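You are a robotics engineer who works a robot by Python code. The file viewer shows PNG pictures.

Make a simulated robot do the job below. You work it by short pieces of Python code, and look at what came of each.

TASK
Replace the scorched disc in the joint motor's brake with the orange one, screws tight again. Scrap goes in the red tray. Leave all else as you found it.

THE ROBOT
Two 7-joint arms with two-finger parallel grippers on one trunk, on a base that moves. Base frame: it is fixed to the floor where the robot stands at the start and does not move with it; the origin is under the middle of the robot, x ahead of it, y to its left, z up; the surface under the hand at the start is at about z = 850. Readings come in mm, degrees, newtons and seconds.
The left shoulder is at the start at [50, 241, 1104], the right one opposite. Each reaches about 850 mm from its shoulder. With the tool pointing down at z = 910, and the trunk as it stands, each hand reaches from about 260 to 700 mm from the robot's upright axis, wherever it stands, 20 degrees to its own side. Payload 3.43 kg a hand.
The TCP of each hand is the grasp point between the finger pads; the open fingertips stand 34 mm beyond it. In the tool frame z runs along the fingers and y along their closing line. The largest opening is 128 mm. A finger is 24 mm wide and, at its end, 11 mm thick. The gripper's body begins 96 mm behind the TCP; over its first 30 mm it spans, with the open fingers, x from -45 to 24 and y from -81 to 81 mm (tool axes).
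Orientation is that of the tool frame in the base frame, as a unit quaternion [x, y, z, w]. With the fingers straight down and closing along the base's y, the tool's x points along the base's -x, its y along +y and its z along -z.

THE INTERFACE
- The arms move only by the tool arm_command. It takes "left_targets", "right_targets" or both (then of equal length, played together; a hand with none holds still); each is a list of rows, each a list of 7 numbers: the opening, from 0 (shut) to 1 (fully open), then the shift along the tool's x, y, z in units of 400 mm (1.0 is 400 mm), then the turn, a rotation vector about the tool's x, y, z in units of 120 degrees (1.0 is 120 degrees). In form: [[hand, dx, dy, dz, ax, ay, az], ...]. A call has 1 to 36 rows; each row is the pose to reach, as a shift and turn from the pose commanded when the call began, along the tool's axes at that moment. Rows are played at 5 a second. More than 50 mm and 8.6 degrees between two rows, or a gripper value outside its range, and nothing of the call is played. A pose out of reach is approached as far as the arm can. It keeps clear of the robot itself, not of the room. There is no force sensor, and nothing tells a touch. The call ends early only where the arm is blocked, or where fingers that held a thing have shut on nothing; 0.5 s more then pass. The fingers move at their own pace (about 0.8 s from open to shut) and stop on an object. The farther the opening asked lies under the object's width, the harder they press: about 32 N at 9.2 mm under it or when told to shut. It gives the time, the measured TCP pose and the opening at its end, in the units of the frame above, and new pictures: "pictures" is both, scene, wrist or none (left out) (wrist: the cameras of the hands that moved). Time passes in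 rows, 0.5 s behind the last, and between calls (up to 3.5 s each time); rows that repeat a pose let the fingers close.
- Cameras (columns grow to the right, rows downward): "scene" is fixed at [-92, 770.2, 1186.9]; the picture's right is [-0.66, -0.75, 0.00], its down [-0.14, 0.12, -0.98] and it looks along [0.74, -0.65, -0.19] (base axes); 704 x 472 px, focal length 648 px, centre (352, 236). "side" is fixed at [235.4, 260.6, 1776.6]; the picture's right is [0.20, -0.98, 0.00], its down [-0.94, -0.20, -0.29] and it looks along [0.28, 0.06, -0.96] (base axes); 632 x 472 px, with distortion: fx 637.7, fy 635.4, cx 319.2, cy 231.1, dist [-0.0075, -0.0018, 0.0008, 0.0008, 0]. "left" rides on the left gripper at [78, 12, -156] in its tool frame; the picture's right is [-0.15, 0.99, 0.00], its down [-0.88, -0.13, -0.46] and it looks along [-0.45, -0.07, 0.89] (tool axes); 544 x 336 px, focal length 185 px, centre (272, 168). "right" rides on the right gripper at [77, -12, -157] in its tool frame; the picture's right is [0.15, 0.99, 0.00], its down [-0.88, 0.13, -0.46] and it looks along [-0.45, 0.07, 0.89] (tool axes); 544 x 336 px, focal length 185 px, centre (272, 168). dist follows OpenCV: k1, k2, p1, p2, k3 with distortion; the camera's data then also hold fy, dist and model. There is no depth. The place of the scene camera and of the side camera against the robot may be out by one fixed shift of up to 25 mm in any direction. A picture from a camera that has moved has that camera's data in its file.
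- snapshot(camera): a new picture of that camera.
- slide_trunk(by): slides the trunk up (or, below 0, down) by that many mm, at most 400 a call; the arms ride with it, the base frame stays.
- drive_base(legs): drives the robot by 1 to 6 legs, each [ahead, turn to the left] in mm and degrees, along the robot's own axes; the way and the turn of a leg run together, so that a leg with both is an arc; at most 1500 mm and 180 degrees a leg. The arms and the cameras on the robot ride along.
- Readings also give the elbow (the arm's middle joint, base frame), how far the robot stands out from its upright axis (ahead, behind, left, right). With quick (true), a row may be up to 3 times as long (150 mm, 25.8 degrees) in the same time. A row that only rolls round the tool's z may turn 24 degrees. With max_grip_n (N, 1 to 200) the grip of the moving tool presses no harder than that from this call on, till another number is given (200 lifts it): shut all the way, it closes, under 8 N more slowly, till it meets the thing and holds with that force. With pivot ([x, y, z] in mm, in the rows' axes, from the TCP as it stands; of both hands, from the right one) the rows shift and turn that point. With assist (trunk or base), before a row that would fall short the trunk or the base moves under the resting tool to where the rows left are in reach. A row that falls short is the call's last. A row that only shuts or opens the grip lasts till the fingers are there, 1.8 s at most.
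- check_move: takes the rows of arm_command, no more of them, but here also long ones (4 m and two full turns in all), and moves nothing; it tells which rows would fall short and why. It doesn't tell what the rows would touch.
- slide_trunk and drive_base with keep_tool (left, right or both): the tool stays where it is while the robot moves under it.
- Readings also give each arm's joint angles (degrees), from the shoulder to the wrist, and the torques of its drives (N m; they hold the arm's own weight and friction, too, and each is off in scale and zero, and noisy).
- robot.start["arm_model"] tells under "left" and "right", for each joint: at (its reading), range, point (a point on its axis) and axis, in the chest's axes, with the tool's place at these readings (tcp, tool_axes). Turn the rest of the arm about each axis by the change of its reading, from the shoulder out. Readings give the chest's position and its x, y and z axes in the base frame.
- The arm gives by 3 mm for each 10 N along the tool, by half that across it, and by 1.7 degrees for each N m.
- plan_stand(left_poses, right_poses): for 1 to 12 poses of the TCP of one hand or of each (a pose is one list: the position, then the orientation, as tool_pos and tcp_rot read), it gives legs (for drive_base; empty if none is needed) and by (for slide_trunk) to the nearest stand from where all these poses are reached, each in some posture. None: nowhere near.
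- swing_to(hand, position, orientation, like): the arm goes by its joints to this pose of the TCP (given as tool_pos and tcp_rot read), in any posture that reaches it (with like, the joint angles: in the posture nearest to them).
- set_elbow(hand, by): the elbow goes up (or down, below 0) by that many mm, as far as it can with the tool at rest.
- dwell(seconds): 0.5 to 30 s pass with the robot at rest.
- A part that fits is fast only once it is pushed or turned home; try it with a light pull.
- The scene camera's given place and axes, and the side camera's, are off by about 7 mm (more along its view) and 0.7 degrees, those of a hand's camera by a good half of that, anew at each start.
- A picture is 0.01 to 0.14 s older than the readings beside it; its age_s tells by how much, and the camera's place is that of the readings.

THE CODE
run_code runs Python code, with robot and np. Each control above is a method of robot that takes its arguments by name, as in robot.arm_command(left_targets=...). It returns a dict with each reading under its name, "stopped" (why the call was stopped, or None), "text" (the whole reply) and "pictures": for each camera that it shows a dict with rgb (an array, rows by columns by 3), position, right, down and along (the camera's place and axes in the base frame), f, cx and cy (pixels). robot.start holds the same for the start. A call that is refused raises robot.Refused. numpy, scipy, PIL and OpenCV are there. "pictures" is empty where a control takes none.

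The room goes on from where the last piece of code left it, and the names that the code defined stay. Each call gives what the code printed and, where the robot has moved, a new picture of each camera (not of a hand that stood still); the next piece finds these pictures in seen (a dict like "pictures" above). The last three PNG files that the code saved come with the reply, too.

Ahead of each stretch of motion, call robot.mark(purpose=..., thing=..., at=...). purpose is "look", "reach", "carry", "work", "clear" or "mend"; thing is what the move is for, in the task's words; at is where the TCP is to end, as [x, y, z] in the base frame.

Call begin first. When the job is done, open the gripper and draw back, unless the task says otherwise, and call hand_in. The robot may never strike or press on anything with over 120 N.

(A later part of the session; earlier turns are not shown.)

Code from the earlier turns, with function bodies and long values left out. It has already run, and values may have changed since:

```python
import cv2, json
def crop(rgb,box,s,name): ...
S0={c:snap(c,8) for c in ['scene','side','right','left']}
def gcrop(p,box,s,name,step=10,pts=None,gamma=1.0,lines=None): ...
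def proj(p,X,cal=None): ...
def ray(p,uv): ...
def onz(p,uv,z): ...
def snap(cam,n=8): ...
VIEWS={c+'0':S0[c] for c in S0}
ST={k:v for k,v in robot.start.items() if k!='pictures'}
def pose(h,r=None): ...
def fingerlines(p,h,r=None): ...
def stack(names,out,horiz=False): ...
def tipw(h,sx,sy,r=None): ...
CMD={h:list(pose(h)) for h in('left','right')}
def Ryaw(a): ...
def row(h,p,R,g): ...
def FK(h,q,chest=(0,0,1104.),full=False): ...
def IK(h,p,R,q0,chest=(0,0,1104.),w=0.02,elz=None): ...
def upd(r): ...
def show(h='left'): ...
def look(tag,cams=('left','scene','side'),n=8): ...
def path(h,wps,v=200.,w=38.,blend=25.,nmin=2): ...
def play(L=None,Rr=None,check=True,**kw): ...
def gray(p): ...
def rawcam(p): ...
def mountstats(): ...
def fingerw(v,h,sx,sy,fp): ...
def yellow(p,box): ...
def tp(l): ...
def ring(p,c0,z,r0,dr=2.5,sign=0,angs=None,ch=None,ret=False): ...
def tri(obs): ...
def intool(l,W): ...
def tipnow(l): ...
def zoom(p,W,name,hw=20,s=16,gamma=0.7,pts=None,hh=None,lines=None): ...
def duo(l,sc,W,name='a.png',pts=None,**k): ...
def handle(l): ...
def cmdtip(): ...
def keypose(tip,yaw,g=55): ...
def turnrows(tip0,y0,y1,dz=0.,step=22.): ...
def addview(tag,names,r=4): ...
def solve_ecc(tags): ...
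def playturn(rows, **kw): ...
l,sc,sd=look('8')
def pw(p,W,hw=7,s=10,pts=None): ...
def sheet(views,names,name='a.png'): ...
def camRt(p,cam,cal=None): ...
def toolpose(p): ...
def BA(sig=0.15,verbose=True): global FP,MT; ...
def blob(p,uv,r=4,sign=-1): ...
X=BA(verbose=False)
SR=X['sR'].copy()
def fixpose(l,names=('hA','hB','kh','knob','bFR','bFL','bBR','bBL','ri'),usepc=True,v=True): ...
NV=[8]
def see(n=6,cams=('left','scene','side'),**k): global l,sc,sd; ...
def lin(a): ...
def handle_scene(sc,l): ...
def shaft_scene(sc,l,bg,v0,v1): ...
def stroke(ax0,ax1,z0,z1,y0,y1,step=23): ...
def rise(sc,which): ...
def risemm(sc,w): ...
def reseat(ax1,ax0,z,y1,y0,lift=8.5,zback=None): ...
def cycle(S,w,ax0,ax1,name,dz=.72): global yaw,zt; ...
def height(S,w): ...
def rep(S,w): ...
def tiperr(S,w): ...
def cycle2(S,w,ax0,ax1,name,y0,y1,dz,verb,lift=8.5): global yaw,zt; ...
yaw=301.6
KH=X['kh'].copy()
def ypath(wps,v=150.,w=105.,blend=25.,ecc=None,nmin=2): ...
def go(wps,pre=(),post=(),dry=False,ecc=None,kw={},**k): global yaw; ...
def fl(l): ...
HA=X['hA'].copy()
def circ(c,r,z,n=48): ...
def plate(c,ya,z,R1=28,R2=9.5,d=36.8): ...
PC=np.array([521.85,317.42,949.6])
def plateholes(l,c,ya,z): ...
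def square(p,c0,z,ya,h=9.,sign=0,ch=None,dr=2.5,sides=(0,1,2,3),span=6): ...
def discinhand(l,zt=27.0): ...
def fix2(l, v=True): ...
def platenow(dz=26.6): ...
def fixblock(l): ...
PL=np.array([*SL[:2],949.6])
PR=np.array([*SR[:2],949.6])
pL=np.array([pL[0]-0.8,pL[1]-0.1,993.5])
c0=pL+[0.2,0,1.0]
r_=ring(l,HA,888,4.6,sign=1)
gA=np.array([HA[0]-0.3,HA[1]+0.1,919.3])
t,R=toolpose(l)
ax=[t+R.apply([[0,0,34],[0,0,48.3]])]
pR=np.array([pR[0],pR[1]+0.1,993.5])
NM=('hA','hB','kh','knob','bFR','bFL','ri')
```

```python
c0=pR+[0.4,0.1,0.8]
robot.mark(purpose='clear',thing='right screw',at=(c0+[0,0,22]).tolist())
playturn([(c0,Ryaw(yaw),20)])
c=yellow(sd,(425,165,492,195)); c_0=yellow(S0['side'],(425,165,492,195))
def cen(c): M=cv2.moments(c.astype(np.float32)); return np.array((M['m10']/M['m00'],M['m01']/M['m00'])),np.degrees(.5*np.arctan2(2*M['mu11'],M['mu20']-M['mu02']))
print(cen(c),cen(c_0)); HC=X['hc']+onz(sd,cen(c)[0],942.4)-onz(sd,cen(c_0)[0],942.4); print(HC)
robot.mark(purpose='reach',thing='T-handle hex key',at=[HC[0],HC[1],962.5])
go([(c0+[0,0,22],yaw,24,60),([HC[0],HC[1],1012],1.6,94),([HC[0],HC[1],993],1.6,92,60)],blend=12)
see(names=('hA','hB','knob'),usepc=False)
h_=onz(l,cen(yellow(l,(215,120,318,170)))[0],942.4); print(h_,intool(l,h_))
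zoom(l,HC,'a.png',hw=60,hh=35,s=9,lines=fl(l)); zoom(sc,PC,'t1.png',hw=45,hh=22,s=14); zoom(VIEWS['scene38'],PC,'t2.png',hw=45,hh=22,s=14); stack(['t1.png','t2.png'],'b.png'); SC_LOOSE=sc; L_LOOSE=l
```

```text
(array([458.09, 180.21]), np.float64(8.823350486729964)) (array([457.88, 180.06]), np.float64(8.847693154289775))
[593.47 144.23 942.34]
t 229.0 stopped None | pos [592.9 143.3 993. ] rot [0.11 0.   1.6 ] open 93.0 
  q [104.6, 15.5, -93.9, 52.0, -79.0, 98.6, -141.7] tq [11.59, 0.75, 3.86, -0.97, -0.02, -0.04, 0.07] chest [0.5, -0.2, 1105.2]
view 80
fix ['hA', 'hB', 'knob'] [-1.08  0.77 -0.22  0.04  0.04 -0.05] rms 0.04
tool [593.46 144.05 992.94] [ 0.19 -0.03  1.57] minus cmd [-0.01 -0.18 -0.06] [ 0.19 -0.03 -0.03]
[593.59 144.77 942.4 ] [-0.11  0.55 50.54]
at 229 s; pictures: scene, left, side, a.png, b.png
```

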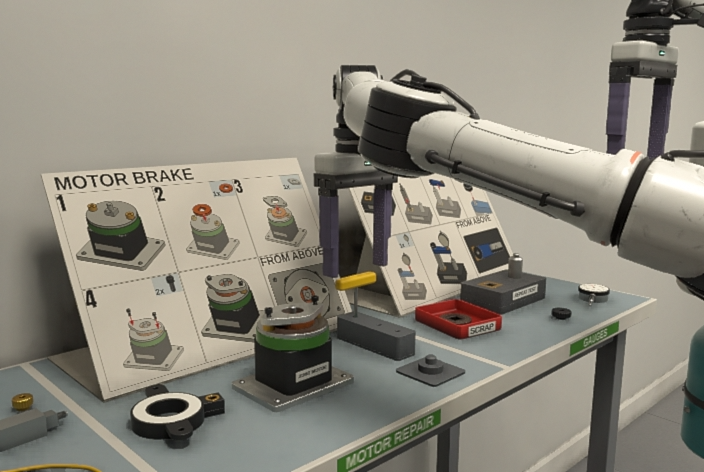

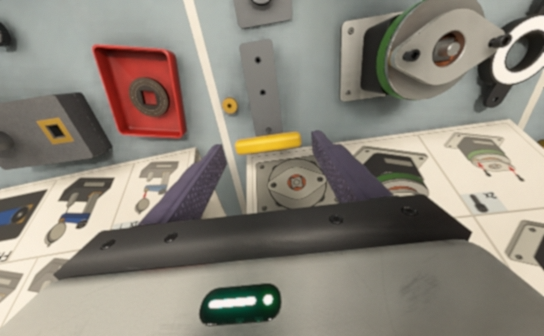

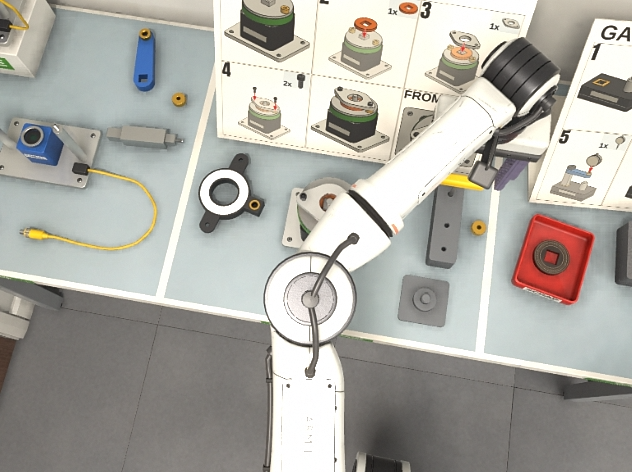

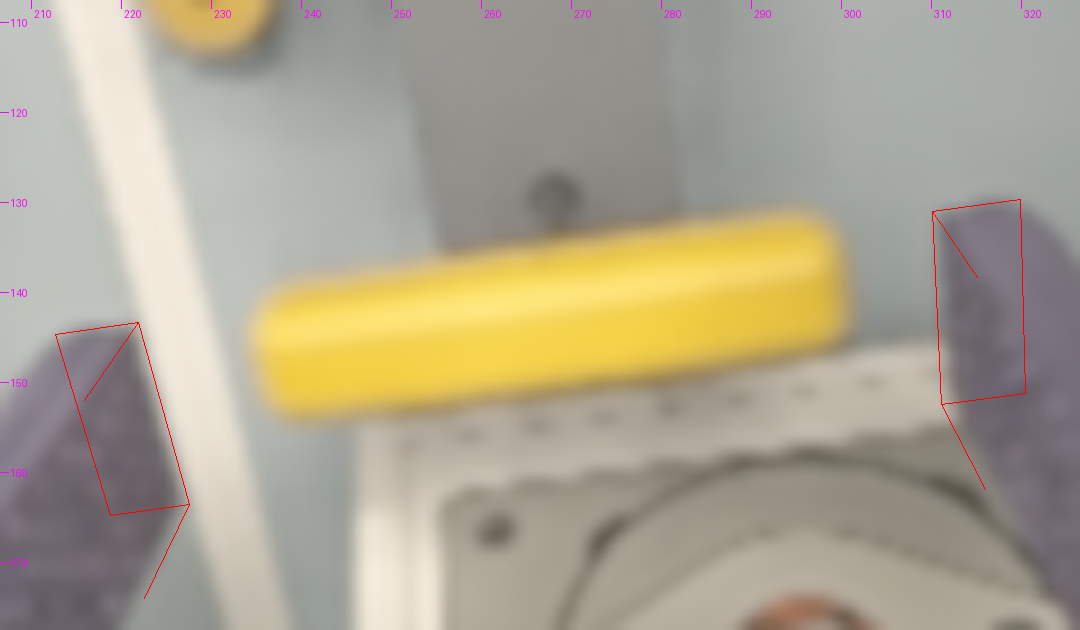

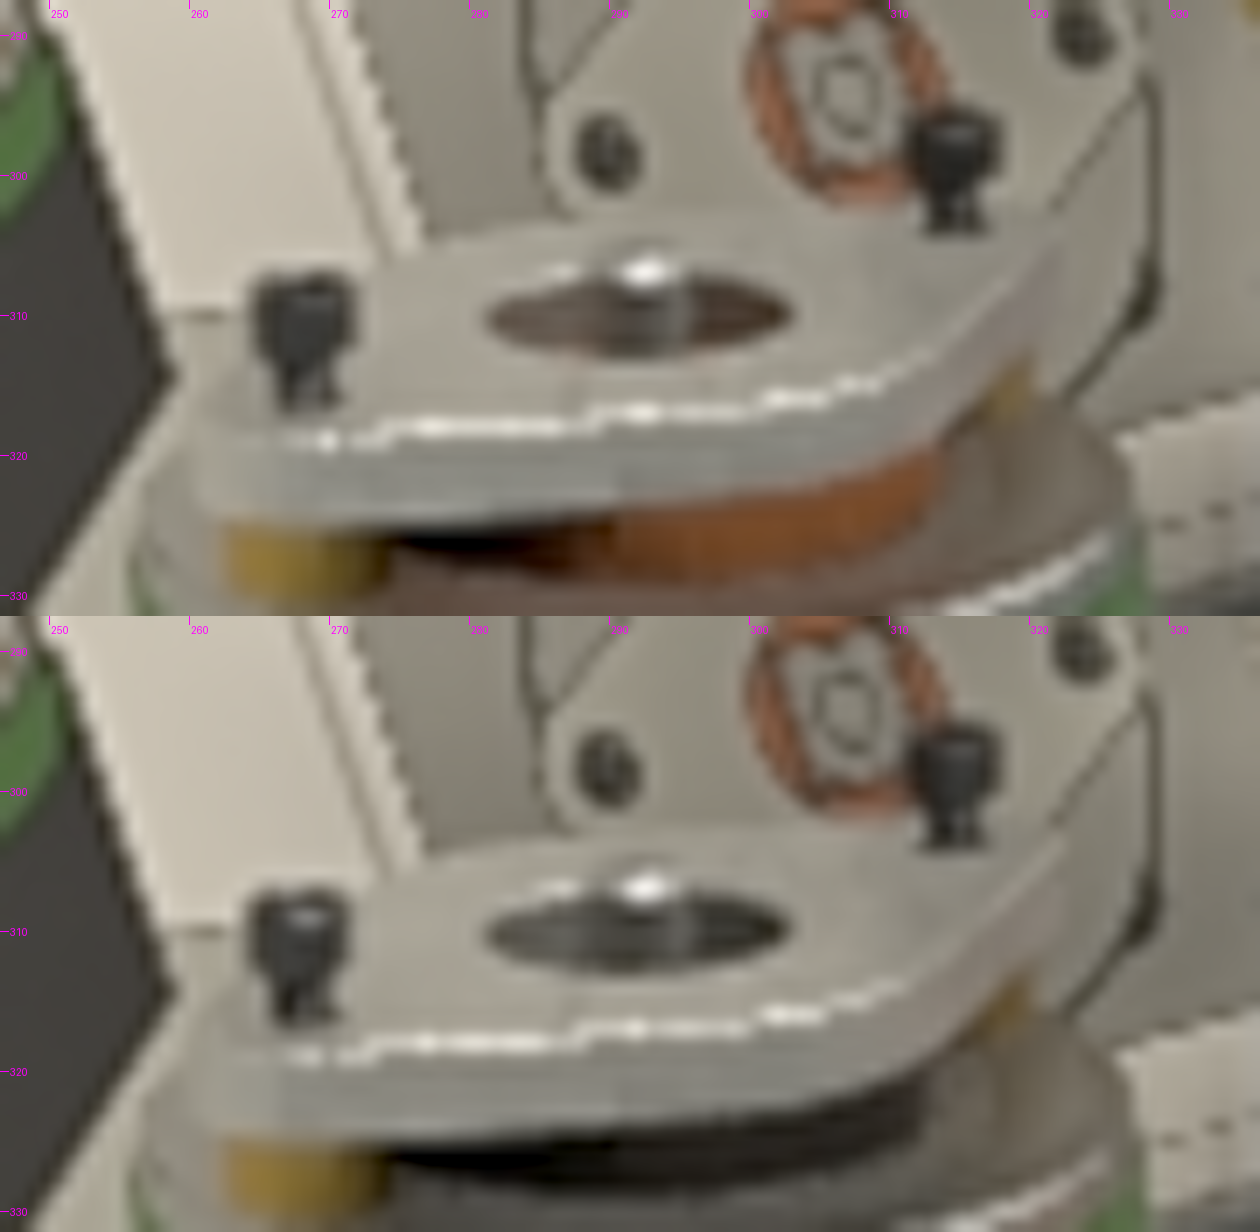

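```python
gK=np.array([593.5,144.5,962.3])
go([(gK,1.6,86)],v=60,post=[80,72,55]); see(names=('hA','hB','knob'),usepc=False); GK=toolpose(l); print(handle(l),intool(l,KH),intool(VIEWS['left3'],KH))
assert 73<ST['left_opening']<77
ECC=np.array([0,-1.,109.3])
robot.mark(purpose='carry',thing='T-handle hex key to the right screw',at=keypose([*SR[:2],975],300)[0].tolist())
k0=cmdtip()
go([([k0[0],k0[1],895],1.6,55,70),([k0[0]-4,k0[1]+8,975],20,55,120),([SR[0],SR[1],982],300,55),([SR[0],SR[1],973],300,55,30)],ecc=ECC,blend=10)
see(); TIP=ECC.copy(); print(tipnow(l)-SR,handle(l),handle_scene(sc,l))
duo(l,sc,SR+[0,0,10],pts=[SR+[0,0,5],tipnow(l)]); duo(l,sc,SR+[0,0,10],'b.png')
print(gray(sc)[278:290,309:321].round(0)); print(gray(l)[121:140,261:273].round(0)); print(proj(sc,tipnow(l)),proj(l,tipnow(l)))
print(shaft_scene(sc,l,S0['scene'],278,285),shaft_scene(sc,l,S0['scene'],232,245))
```

```text
t 231.5 stopped None | pos [592.9 144.9 962.8] rot [0.11 0.   1.6 ] open 75.0 
  q [101.8, 16.8, -94.6, 54.7, -80.2, 95.6, -140.5] tq [11.98, -0.23, 3.91, -1.42, -0.01, 0.05, 0.04] chest [0.5, -0.2, 1105.2]
view 81
fix ['hA', 'hB', 'knob'] [-0.84  0.39 -0.05  0.02  0.02 -0.01] rms 0.01
tool [593.65 144.86 962.69] [0.12 0.03 1.48] minus cmd [0.15 0.36 0.39] [ 0.12  0.04 -0.12]
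[ 267.22  152.78 1306.46] [ 0.18 -0.39 77.43] [ 0.76 -1.32 76.95]
t 236.7 stopped None | pos [ 524.5  280.2 1082.3] rot [  0.24   0.   -60.  ] open 75.0 
  q [131.2, 35.4, -120.5, 70.8, -58.3, 97.1, 148.3] tq [9.55, -3.67, 4.09, -3.9, -0.06, -0.03, 0.05] chest [0.5, -0.2, 1104.7]
view 82
fix ['hA', 'hB', 'kh', 'bFR', 'bFL', 'bBL', 'ri', 'pc'] [-1.67  0.07 -0.51  0.01  0.03 -0.04] rms 0.09
tool [ 523.49  280.83 1081.94] [  0.19  -0.1  -60.08] minus cmd [-0.06 -0.31 -0.36] [ 0.11 -0.17 -0.08]
[ 0.27 -0.1  17.58] [ 268.42  152.93 1135.85] -0.2899922706733662
[[122. 125. 128. 106.  93.  73.  79. 112. 136. 140. 132.  82.]
 [ 94. 102. 115. 104.  93.  73.  78. 112. 134. 135. 139. 132.]
 [146. 143. 115.  98.  91.  73.  78. 112. 135. 135. 134. 139.]
 [148. 150. 146. 116.  93.  73.  78. 111. 131. 133. 134. 136.]
 [144. 147. 148. 117.  93.  72.  76.  97. 106. 123. 128. 130.]
 [144. 146. 147. 118.  92.  73.  80. 121. 153. 150. 103. 103.]
 [144. 146. 146. 116.  93.  73.  81. 122. 158. 160. 153. 151.]
 [148. 147. 146. 117.  91.  71.  80. 121. 153. 155. 155. 156.]
 [148. 152. 149. 129. 104.  88.  95. 136. 152. 152. 151. 152.]
 [ 84. 136. 150. 151. 147. 148. 147. 151. 152. 151. 151. 152.]
 [ 49.  70. 117. 148. 151. 149. 149. 149. 149. 150. 150. 154.]
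 [ 97.  59.  80. 118. 150. 149. 147. 147. 149. 150. 150. 155.]]
[[217. 221. 219. 218. 217. 215. 213. 210. 207. 202. 197. 193.]
 [214. 220. 219. 219. 216. 208. 200. 200. 202. 200. 193. 188.]
 [212. 219. 219. 217. 206. 181. 159. 159. 175. 186. 187. 184.]
 [212. 218. 219. 210. 182. 138. 104. 101. 123. 151. 171. 177.]
 [208. 216. 218. 201. 154. 102.  72.  64.  77. 114. 153. 170.]
 [189. 210. 215. 192. 136.  82.  64.  61.  65.  99. 142. 163.]
 [171. 201. 212. 191. 133.  78.  68.  73.  72.  97. 137. 158.]
 [162. 190. 209. 198. 148.  95.  82.  91.  92. 105. 137. 156.]
 [159. 176. 197. 200. 171. 124.  98. 104. 109. 121. 140. 158.]
 [160. 167. 180. 191. 180. 144. 110. 109. 118. 132. 144. 155.]
 [166. 168. 172. 177. 172. 142. 111. 109. 121. 138. 148. 152.]
 [170. 170. 171. 173. 164. 135. 109. 107. 121. 142. 152. 153.]
 [171. 171. 172. 172. 162. 133. 109. 108. 122. 145. 156. 157.]
 [172. 172. 172. 172. 162. 131. 109. 110. 124. 147. 158. 159.]
 [173. 172. 172. 172. 161. 131. 111. 109. 123. 147. 160. 162.]
 [173. 173. 173. 173. 160. 131. 110. 107. 121. 148. 163. 165.]
 [175. 174. 174. 172. 159. 131. 110. 105. 121. 150. 166. 168.]
 [175. 175. 174. 172. 159. 130. 109. 102. 120. 151. 167. 169.]
 [175. 175. 175. 173. 159. 130. 109. 101. 118. 152. 169. 171.]]
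[314.41 286.7 ] [267.29 129.15]
(array([-0.38,  3.79]), 3) (array([-0.05,  3.95]), 13)
at 237 s; pictures: scene, left, side, a.png, b.png
```

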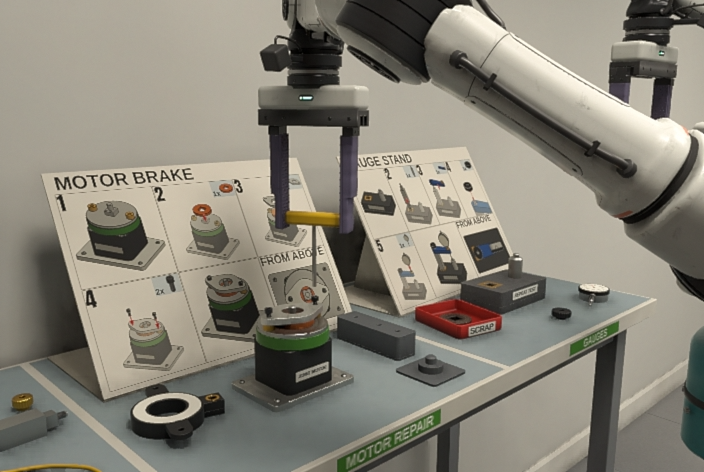

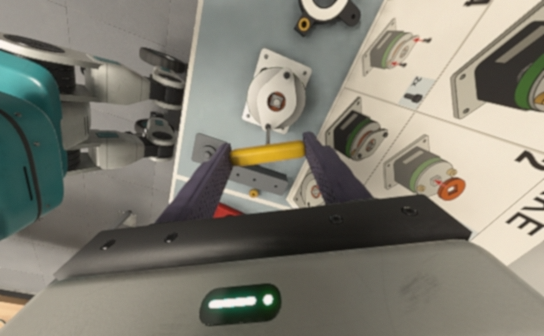

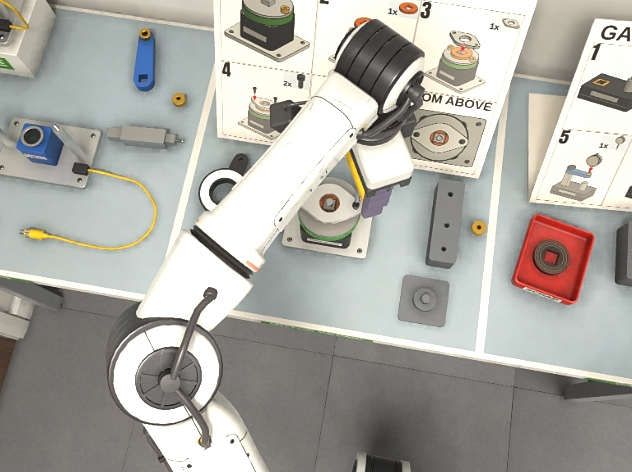

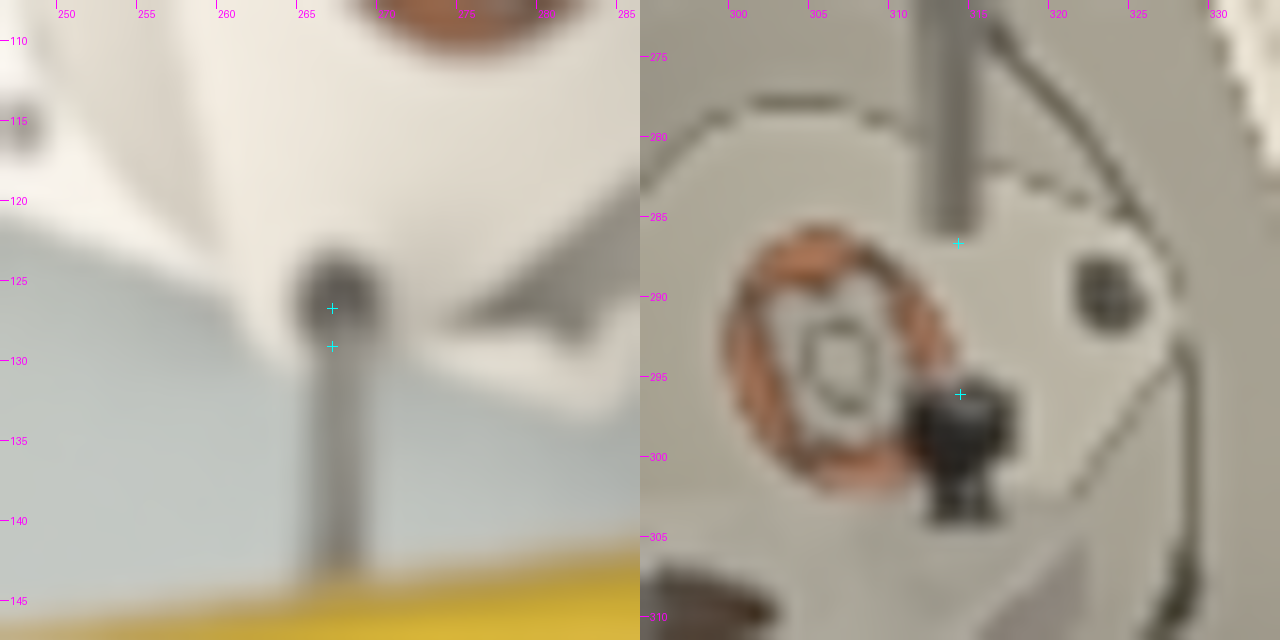

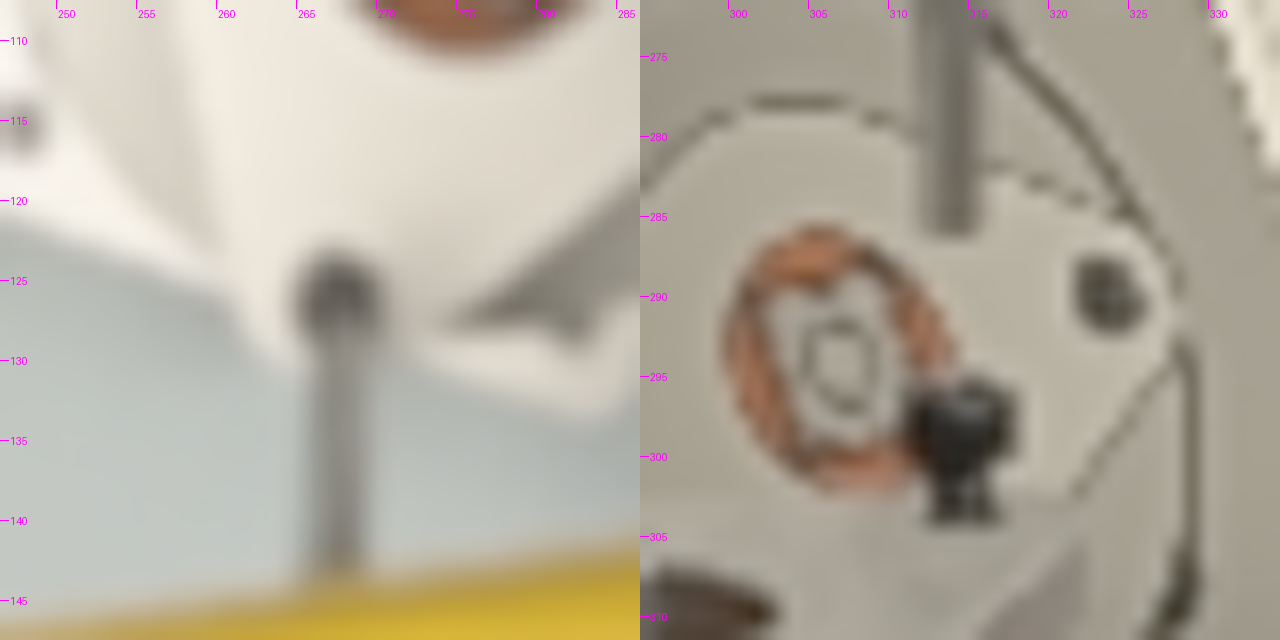

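```python
T=tri([(sc,(313.95,285.95)),(l,(267.6,129.35))]); print(T-SR,intool(l,T))
Hd=tri([(sc,(314.55,296.1)),(l,(267.55,126.85))]); print(Hd-SR)
TIP=intool(l,T); TIP[2]=109.0
ECC=np.array([0.0,-0.6,109.3]); A=cmdtip(); print(A)
AXa=A[:2]-(T-Hd)[:2]*0.9; print(AXa)
robot.mark(purpose='reach',thing='right screw, with the key',at=keypose([*AXa,956],300)[0].tolist())
go([([*AXa,962.3],300,55)],ecc=ECC,v=25); see(); rep(SR,'R')
duo(l,sc,SR+[0,0,5],pts=[SR+[0,0,5],tipnow(l)]); duo(l,sc,SR+[0,0,5],'b.png')
```

```text
resid [[0.08, -0.01], [0.06, -0.04]]
[ 0.76  0.12 18.54] [ -0.05  -0.46 108.35]
  resid [[-0.11, 0.02], [-0.08, 0.06]]
[ 0.38 -0.11  4.95]
[523.03 280.84 973.  ]
[522.68 280.63]
t 237.9 stopped None | pos [ 523.4  280.1 1072.9] rot [  0.12   0.   -60.16] open 75.0 
  q [130.6, 36.1, -120.7, 72.2, -58.8, 95.9, 148.8] tq [9.21, -3.81, 3.9, -3.72, -0.04, -0.04, 0.05] chest [0.5, -0.2, 1104.7]
view 83
fix ['hA', 'hB', 'kh', 'knob', 'bFR', 'bFL', 'bBL', 'ri', 'pc'] [-1.3   0.5   0.06 -0.02  0.03 -0.05] rms 0.14
tool [ 523.45  280.99 1070.94] [  0.23  -0.11 -60.16] minus cmd [ 0.24  0.06 -0.66] [ 0.14 -0.2  -0.16]
  tip-S [0.77 0.35 6.89] rise 4.75 handle [268.45 152.88] hs -0.69 shaft [-0.17  4.26] tq [-0.04, -0.04, 0.05] open 75.0
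at 238 s; pictures: scene, left, side, a.png, b.png
```

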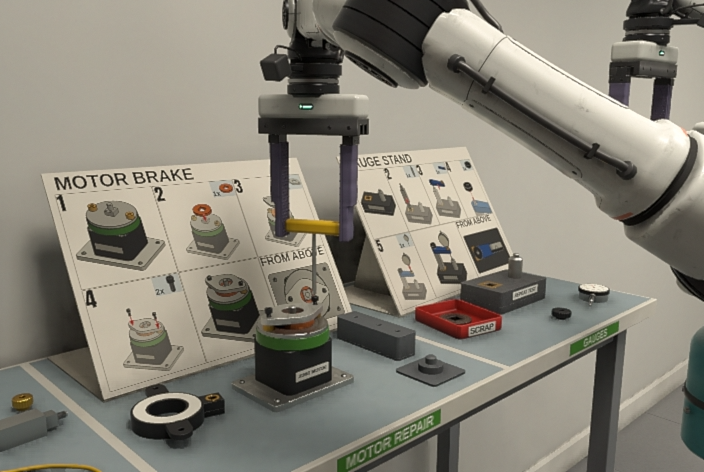

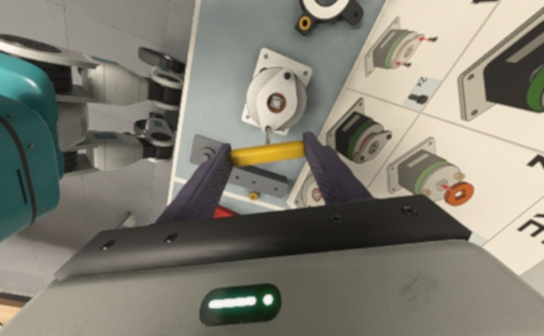

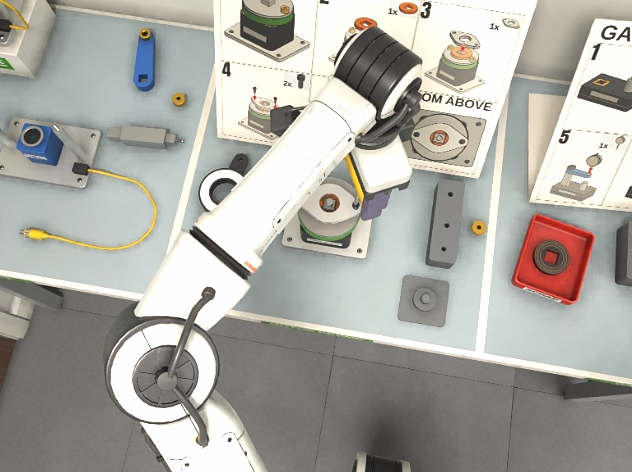

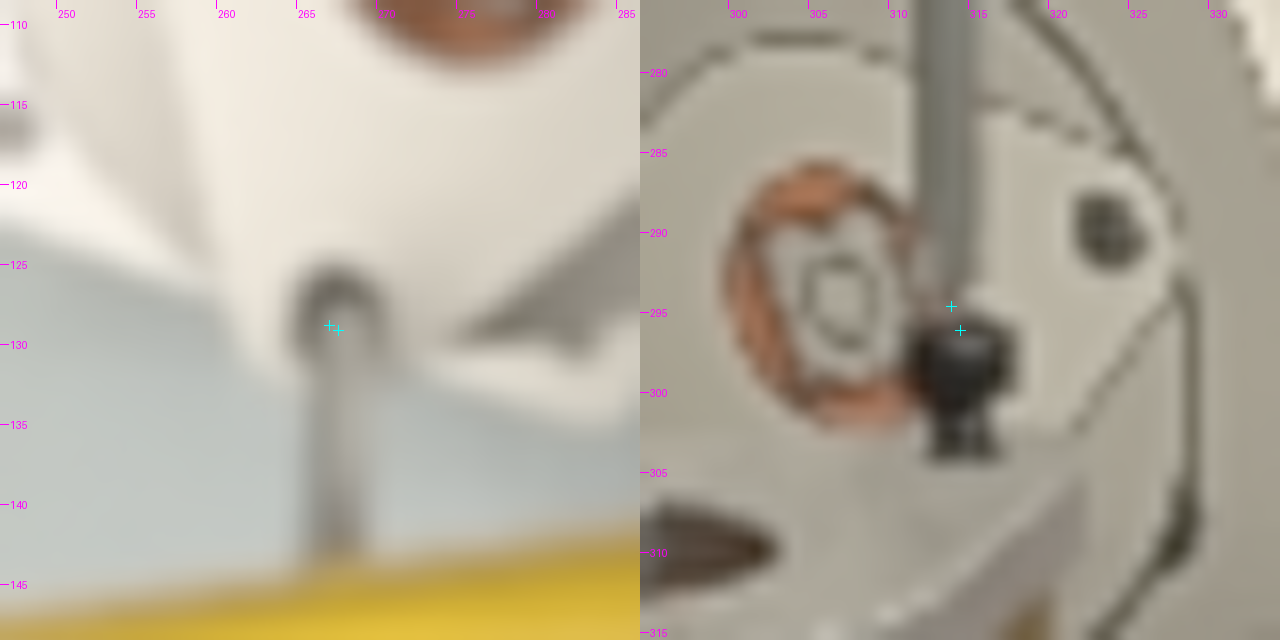

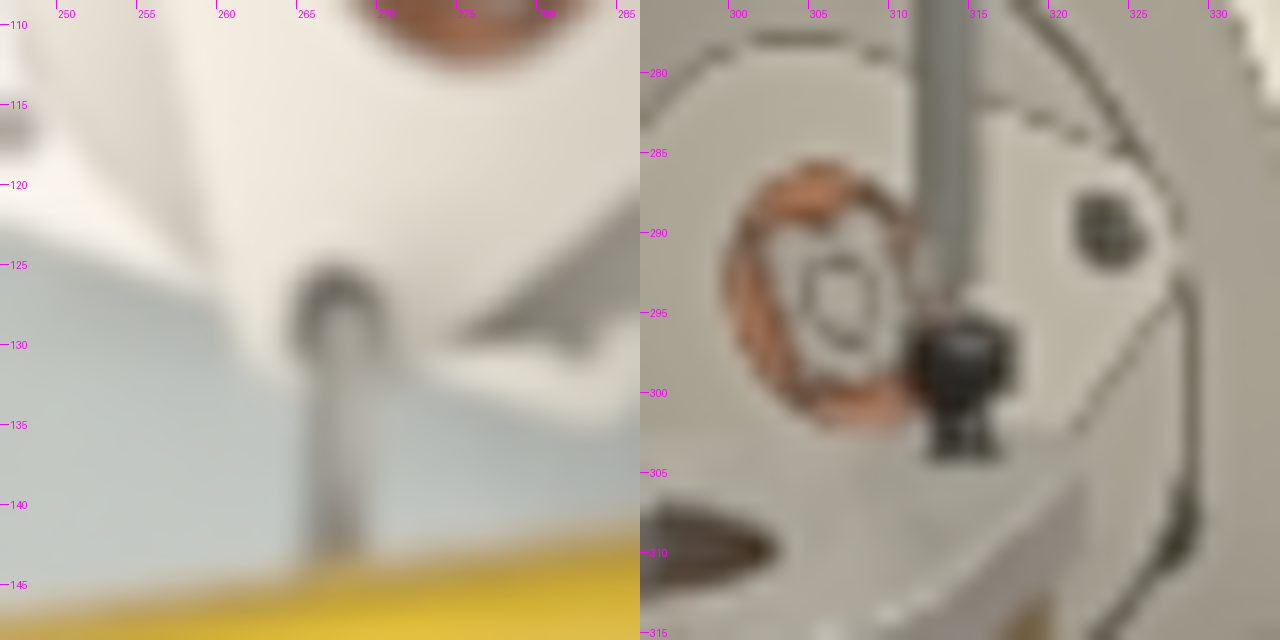

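```python
AXa=AXa+[-0.5,-0.4]; zt=955.0; yaw=300
robot.mark(purpose='work',thing='right screw: seat the key',at=keypose([*AXa,zt],yaw)[0].tolist())
playturn([keypose([*AXa,961],yaw),keypose([*AXa,958],yaw),keypose([*AXa,zt],yaw)]); show(); see(); rep(SR,'R')
duo(l,sc,SR+[0,0,5],'b.png')
```

```text
t 238.8 stopped None | pos [ 522.8  281.1 1065.4] rot [  0.24  -0.12 -60.16] open 75.0 
  q [130.2, 36.5, -120.8, 73.3, -59.1, 95.1, 149.3] tq [8.64, -3.88, 3.83, -3.22, -0.06, -0.08, 0.07] chest [0.4, -0.3, 1104.8]
view 84
fix ['hA', 'hB', 'kh', 'knob', 'bFR', 'bFL', 'bBL', 'ri', 'pc'] [ 0.16 -0.02 -0.09  0.1  -0.06  0.01] rms 0.12
tool [ 522.8   280.27 1065.64] [  0.32  -0.12 -60.16] minus cmd [ 0.1  -0.26  1.34] [ 0.21 -0.25 -0.16]
  tip-S [ 0.22 -0.25  1.59] rise 4.76 handle [268.48 152.87] hs 0.10 shaft [-0.13  3.8 ] tq [-0.06, -0.08, 0.07] open 75.0
at 239 s; pictures: scene, left, side, b.png
```

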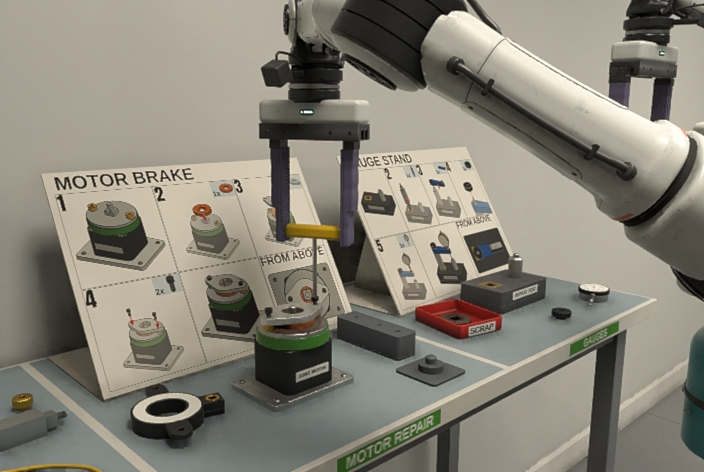

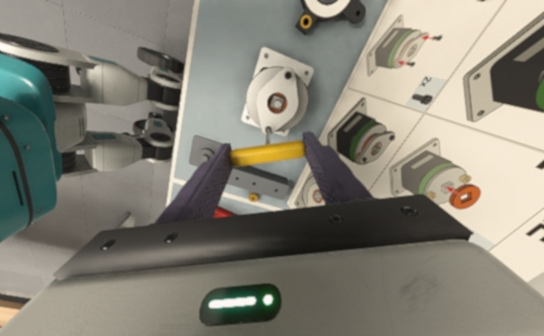

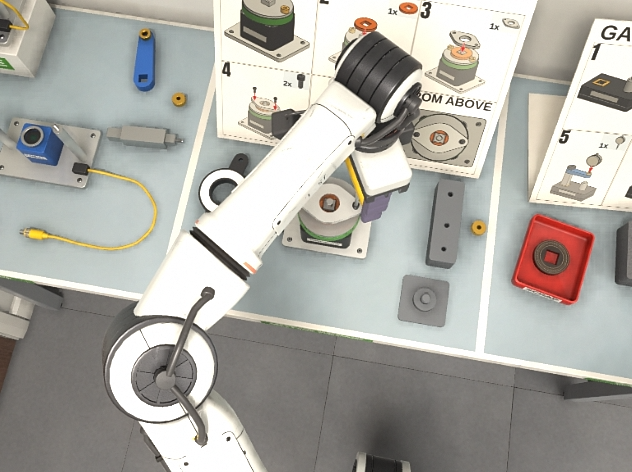

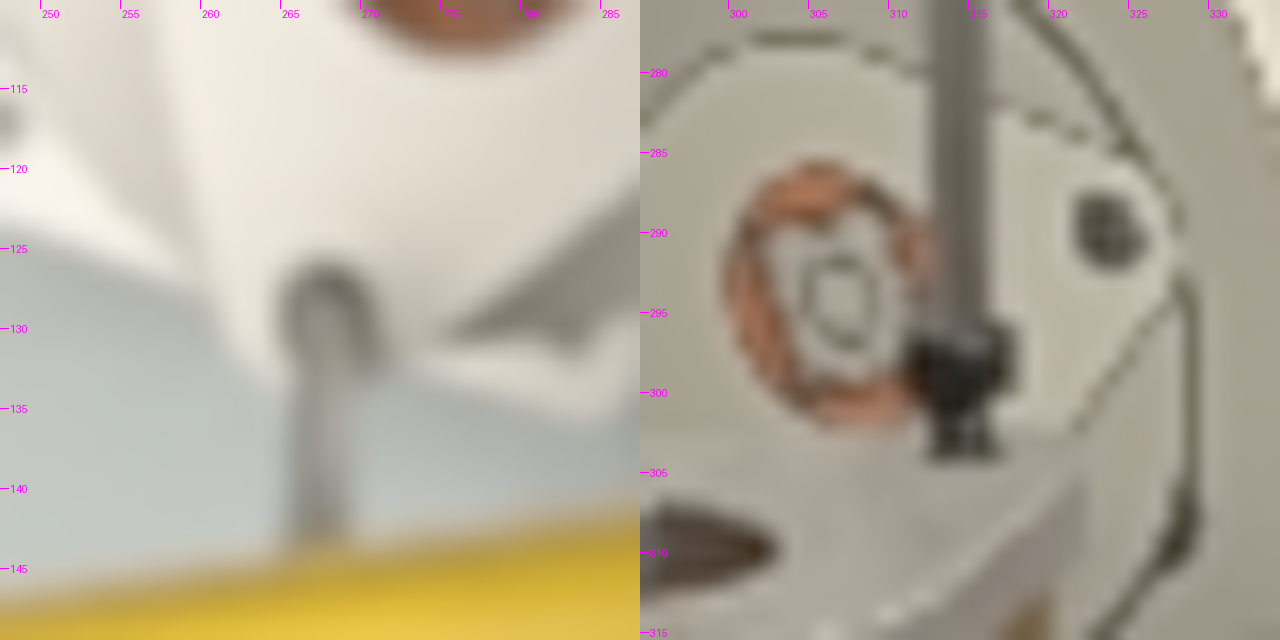

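```python
AXb=np.array([522.8,280.3])
robot.mark(purpose='work',thing='right screw: screw in with the key',at=CMD['left'][0].tolist())
playturn(stroke(AXa,AXb,zt,zt-.9,300,-2)); yaw=-2; zt-=.9; show(); see(); rep(SR,'R')
duo(l,sc,SR+[0,0,5],'b.png'); print(solve_ecc(['84',str(NV[0])]))
```

```text
t 242.2 stopped None | pos [ 521.8  280.  1064. ] rot [ 0.   -0.23 -2.18] open 75.0 
  q [114.6, 40.4, -93.4, 73.4, -75.4, 107.1, -147.5] tq [9.13, -2.71, 3.61, -1.02, 0.07, 0.09, 0.02] chest [0.4, 0.6, 1104.6]
view 85
fix ['hA', 'hB', 'knob', 'bFR', 'bFL', 'ri', 'pc'] [-0.56 -0.32 -0.01 -0.13  0.04  0.07] rms 0.06
tool [ 523.    281.1  1065.07] [-0.08 -0.12 -2.03] minus cmd [0.18 0.2  1.67] [-0.08 -0.12 -0.03]
  tip-S [ 0.57 -0.15  1.01] rise 3.94 handle [266.99 152.8 ] hs -0.79 shaft [-0.14  3.99] tq [0.07, 0.09, 0.02] open 75.0
(array([  0.22,  -0.2 , 522.99, 280.75]), array([0., 0., 0., 0.]))
at 242 s; pictures: scene, left, side, b.png
```

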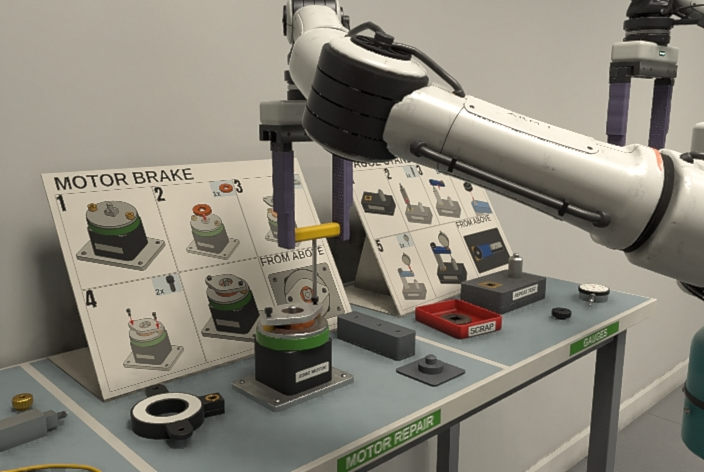

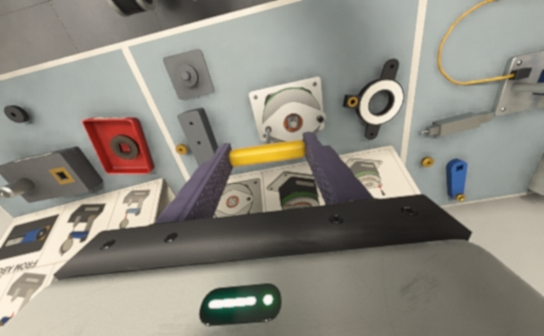

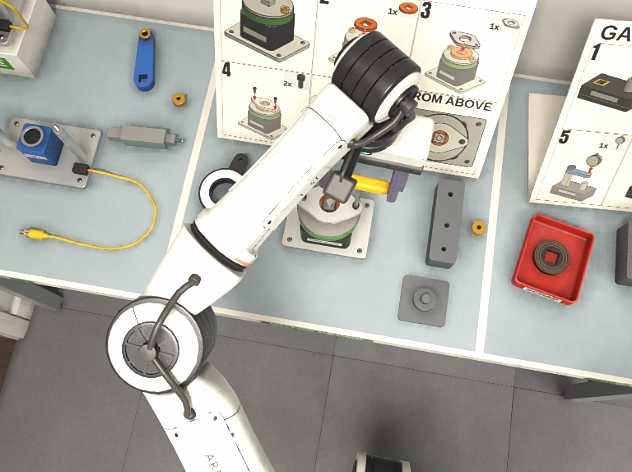

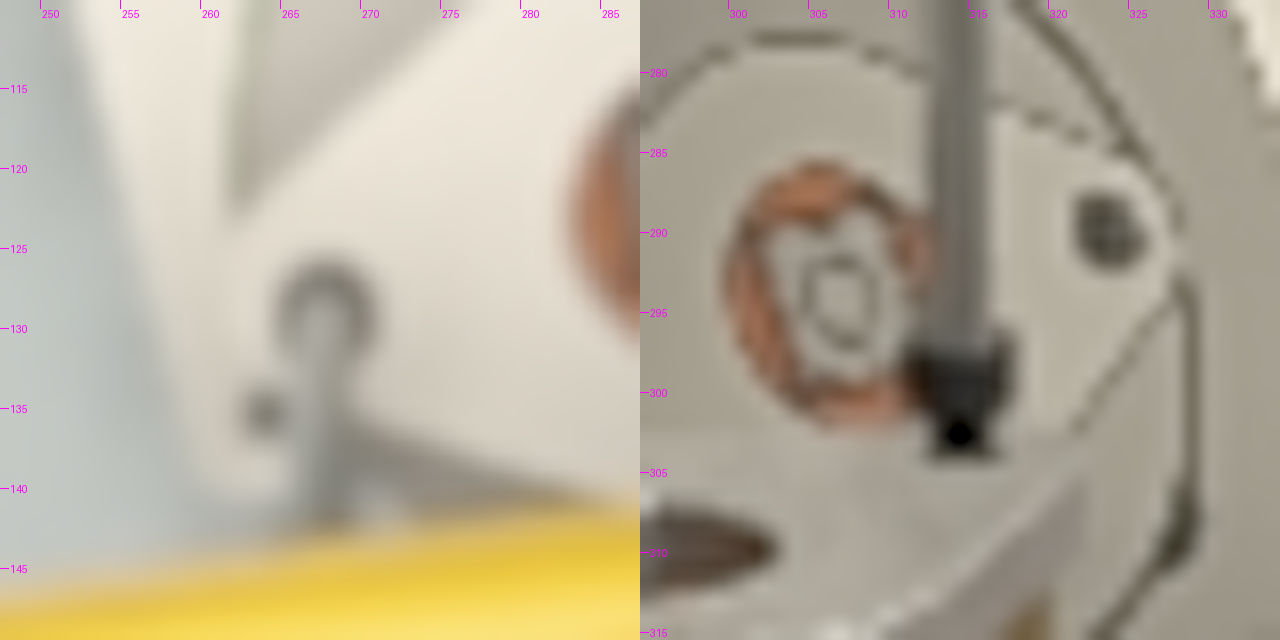

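```python
import inspect
print(yaw,zt,AXa,AXb,ECC,TIP)
print(cmdtip())
print(ST['text'][:1500])
```

```text
-2 954.1 [522.18 280.23] [522.8 280.3] [  0.   -0.6 109.3] [ -0.05  -0.46 109.  ]
[522.8 280.3 954.1]
clock: 242.2
left_tool_pos: [521.8, 280.0, 1064.0]
left_tcp_rot: [0.019, 1.0, 0.0, 0.002]
left_opening: 75.0
left_joint angles: [114.6, 40.4, -93.4, 73.4, -75.4, 107.1, -147.5]
left_joint torques: [9.13, -2.71, 3.61, -1.02, 0.07, 0.09, 0.02]
left_elbow: [280.8, 426.6, 1208.3]
right_tool_pos: [349.7, -221.7, 1152.8]
right_tcp_rot: [0.0, 1.0, 0.002, 0.001]
right_opening: 128.2
right_joint angles: [139.9, 47.3, -98.4, 102.6, -49.8, 109.6, -119.9]
right_joint torques: [9.35, -4.69, 5.99, -4.19, 0.01, 0.04, -0.08]
right_elbow: [194.7, -457.0, 1273.6]
left joints allow a turn about the tool's z of: [20.0, -330.0]
trunk travel left (down, up): [-276.0, 125.0]
robot x, y, heading: [2.4, 1.9, -0.2]
stands out: [570.0, 280.0, 490.0, 521.0]
chest position: [0.4, 0.6, 1104.6]
chest axes: [[1.0, 0.0, 0.0002], [0.0, 1.0, 0.0002], [-0.0002, -0.0002, 1.0]]
at 242 s; pictures: none, as the robot has not moved
```

```python
AXa=np.array(AXa,float); AXb=np.array(AXb,float)
ok=cycle2(SR,'R',AXa,AXb,'right screw',300,-2,-0.8,'screw in')
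print(ok,yaw,zt,AXa)
if ok and risemm(sc,'R')>2.3 and risemm(sc,'R')<3.6:
    ok=cycle2(SR,'R',AXa,AXb,'right screw',300,-2,-0.8,'screw in')
    print(ok,yaw,zt,AXa)
duo(l,sc,SR,'a.png')
```

```text
view 86
tool [ 522.68  280.64 1070.64] [  0.06  -0.04 -59.95] minus cmd [-0.03  0.11  0.24] [ 0.03 -0.06  0.05]
  tip-S [-0.25 -0.22  6.58] rise 3.89 handle [268.51 152.86] hs -0.19 shaft [-0.29  4.08] tq [-0.02, 0.07, 0.0] open 75.0
  err [-0.11 -0.02]
view 87
tool [ 523.23  281.19 1064.08] [-0.16 -0.01 -2.18] minus cmd [0.41 0.29 1.48] [-0.16 -0.01 -0.18]
  tip-S [ 0.6  -0.22  0.03] rise 2.9 handle [267.   152.77] hs -0.76 shaft [-0.12  4.01] tq [0.02, 0.16, 0.01] open 75.0
True -2 953.3000000000001 [522.23 280.24]
view 88
tool [ 523.3   280.75 1069.04] [  0.13   0.05 -60.06] minus cmd [ 0.55  0.22 -0.56] [ 0.13 -0.02 -0.06]
  tip-S [0.28 0.09 4.99] rise 2.86 handle [268.45 152.82] hs 0.16 shaft [-0.07  4.06] tq [0.02, 0.05, 0.07] open 75.0
  err [0.32 0.14]
view 89
tool [ 522.86  280.84 1063.13] [ 0.01 -0.14 -2.18] minus cmd [ 0.04 -0.06  1.33] [ 0.   -0.14 -0.18]
  tip-S [ 0.48 -0.26 -0.93] rise 2.36 handle [267.   152.76] hs -1.01 shaft [-0.24  4.01] tq [0.02, 0.1, 0.02] open 75.0
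True -2 952.5000000000001 [522.1  280.18]
at 259 s; pictures: scene, side, a.png
```

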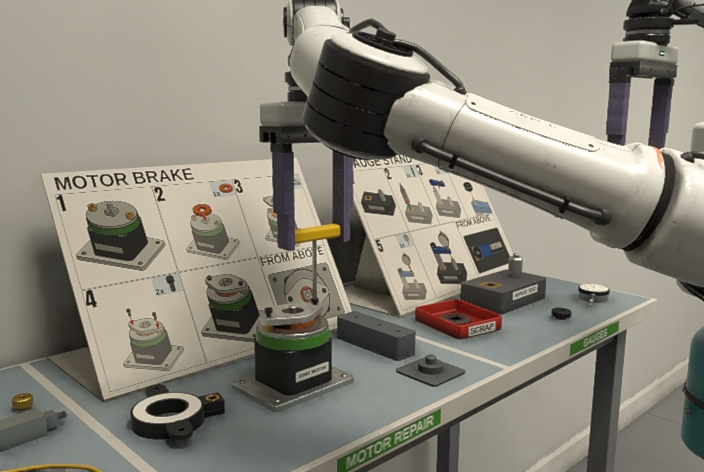

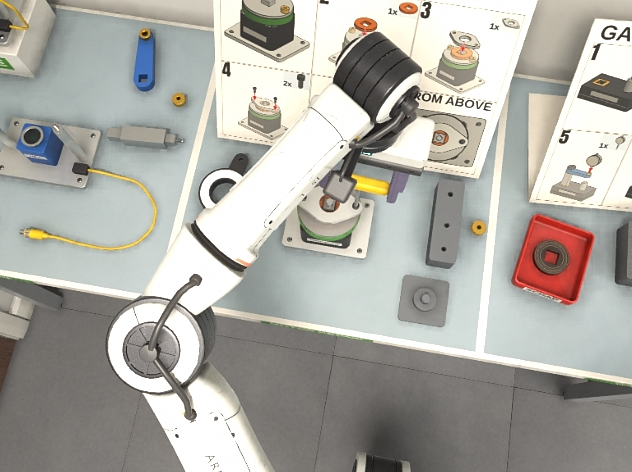

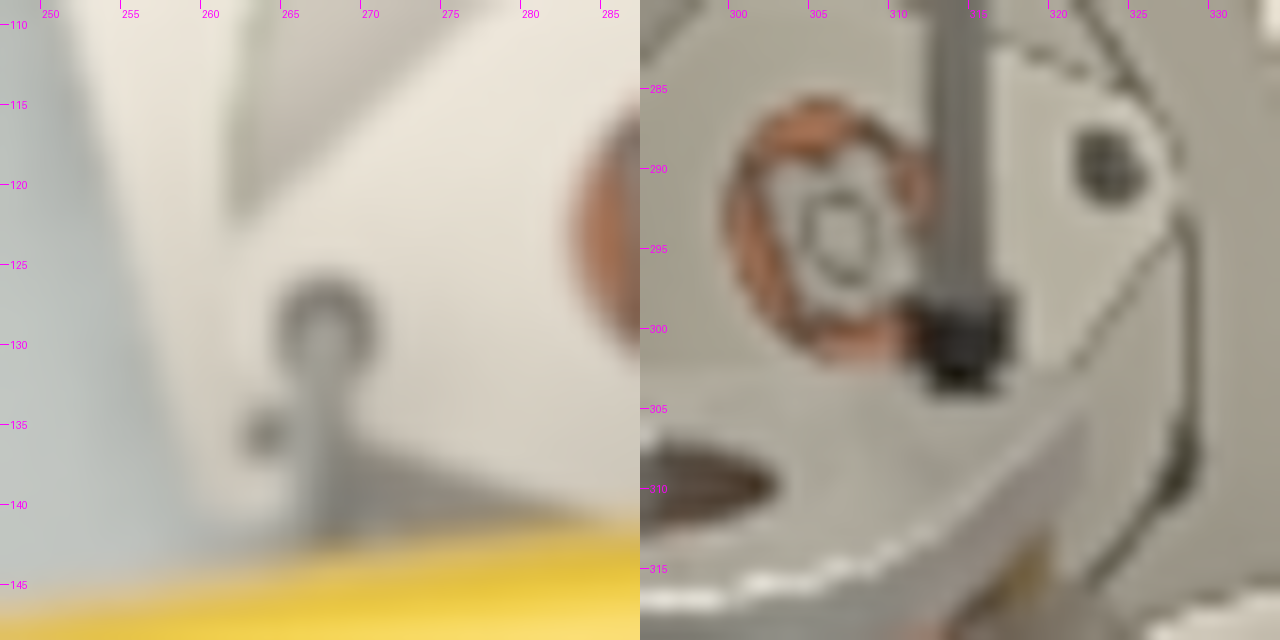

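```python
ok=cycle2(SR,'R',AXa,AXb,'right screw',300,-2,-0.8,'screw in')
print(ok,yaw,zt,AXa)
duo(l,sc,SR,'a.png')
```

```text
view 90
tool [ 521.46  280.17 1068.18] [ -0.06  -0.07 -59.85] minus cmd [-1.16 -0.31 -0.62] [-0.09 -0.03  0.15]
  tip-S [-1.54 -0.91  4.12] rise 4.12 handle [268.45 152.85] hs -0.08 shaft [-0.35  4.02] tq [-0.1, -0.04, 0.04] open 75.0
  err [-1.37 -0.67]
view 91
tool [ 522.88  280.81 1062.47] [-0.01 -0.22 -1.9 ] minus cmd [ 0.06 -0.09  1.47] [-0.02 -0.22  0.1 ]
  tip-S [ 0.66 -0.32 -1.58] rise 1.45 handle [266.97 152.76] hs -0.81 shaft [-0.24  4.08] tq [0.22, 0.1, 0.03] open 75.0
True -2 951.7000000000002 [522.65 280.45]
at 266 s; pictures: scene, side, a.png
```

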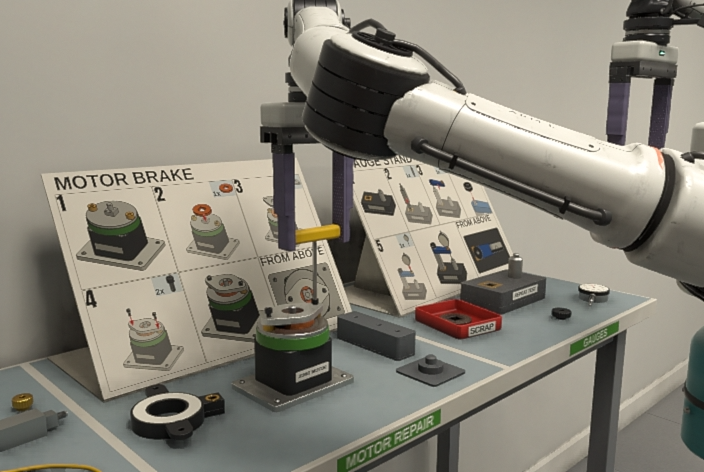

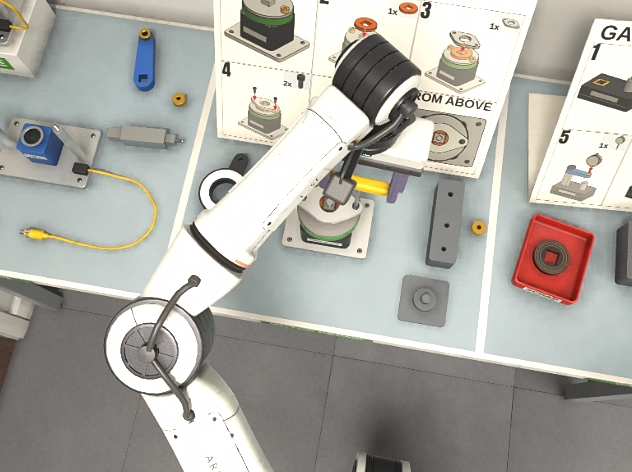

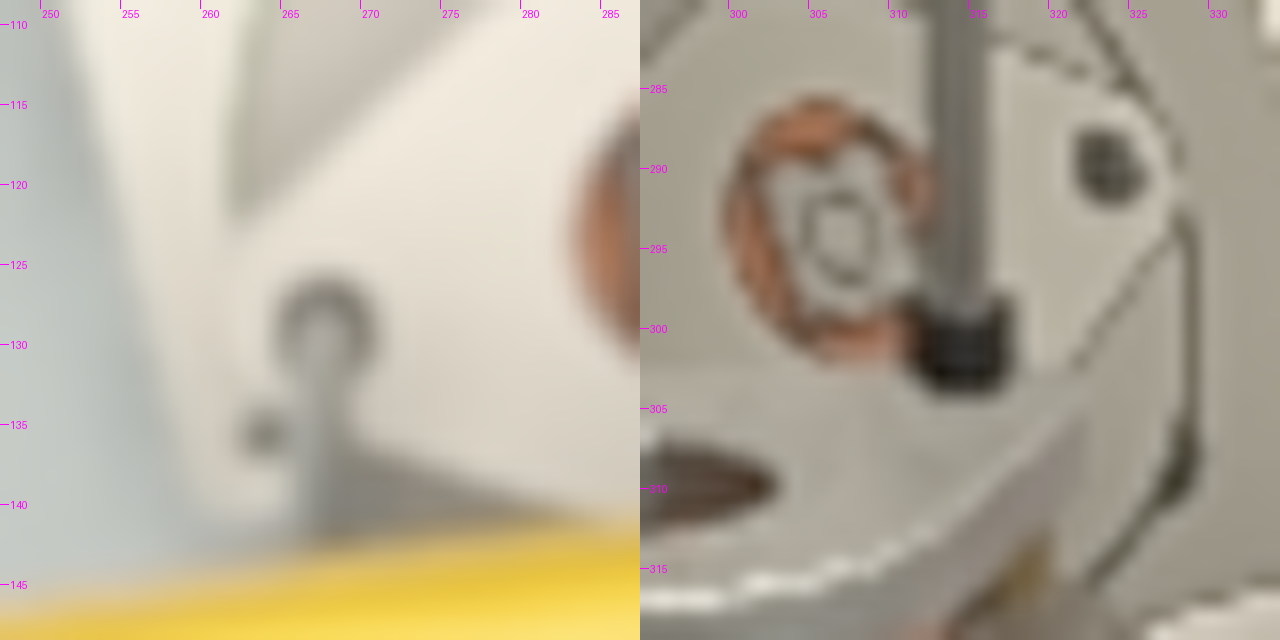

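```python
AXa[:]=[522.3,280.3]
ok=cycle2(SR,'R',AXa,AXb,'right screw',300,-2,-0.7,'screw in')
print(ok,yaw,zt,AXa)
duo(l,sc,SR,'a.png')
```

```text
view 92
tool [ 523.64  281.29 1068.42] [  0.09  -0.15 -60.05] minus cmd [0.82 0.69 0.42] [ 0.   -0.16 -0.05]
  tip-S [0.89 0.38 4.37] rise 1.53 handle [268.54 152.8 ] hs 0.27 shaft [-0.32  4.22] tq [0.02, 0.08, 0.0] open 75.0
  err [1.05 0.59]
view 93
tool [ 523.08  281.02 1061.88] [-0.11 -0.12 -2.16] minus cmd [0.26 0.12 1.58] [-0.11 -0.12 -0.16]
  tip-S [ 0.66 -0.29 -2.17] rise 0.51 handle [266.95 152.73] hs -0.59 shaft [-0.16  4.06] tq [-0.17, 0.11, 0.06] open 75.0
True -2 951.0000000000001 [521.88 280.06]
at 274 s; pictures: scene, side, a.png
```

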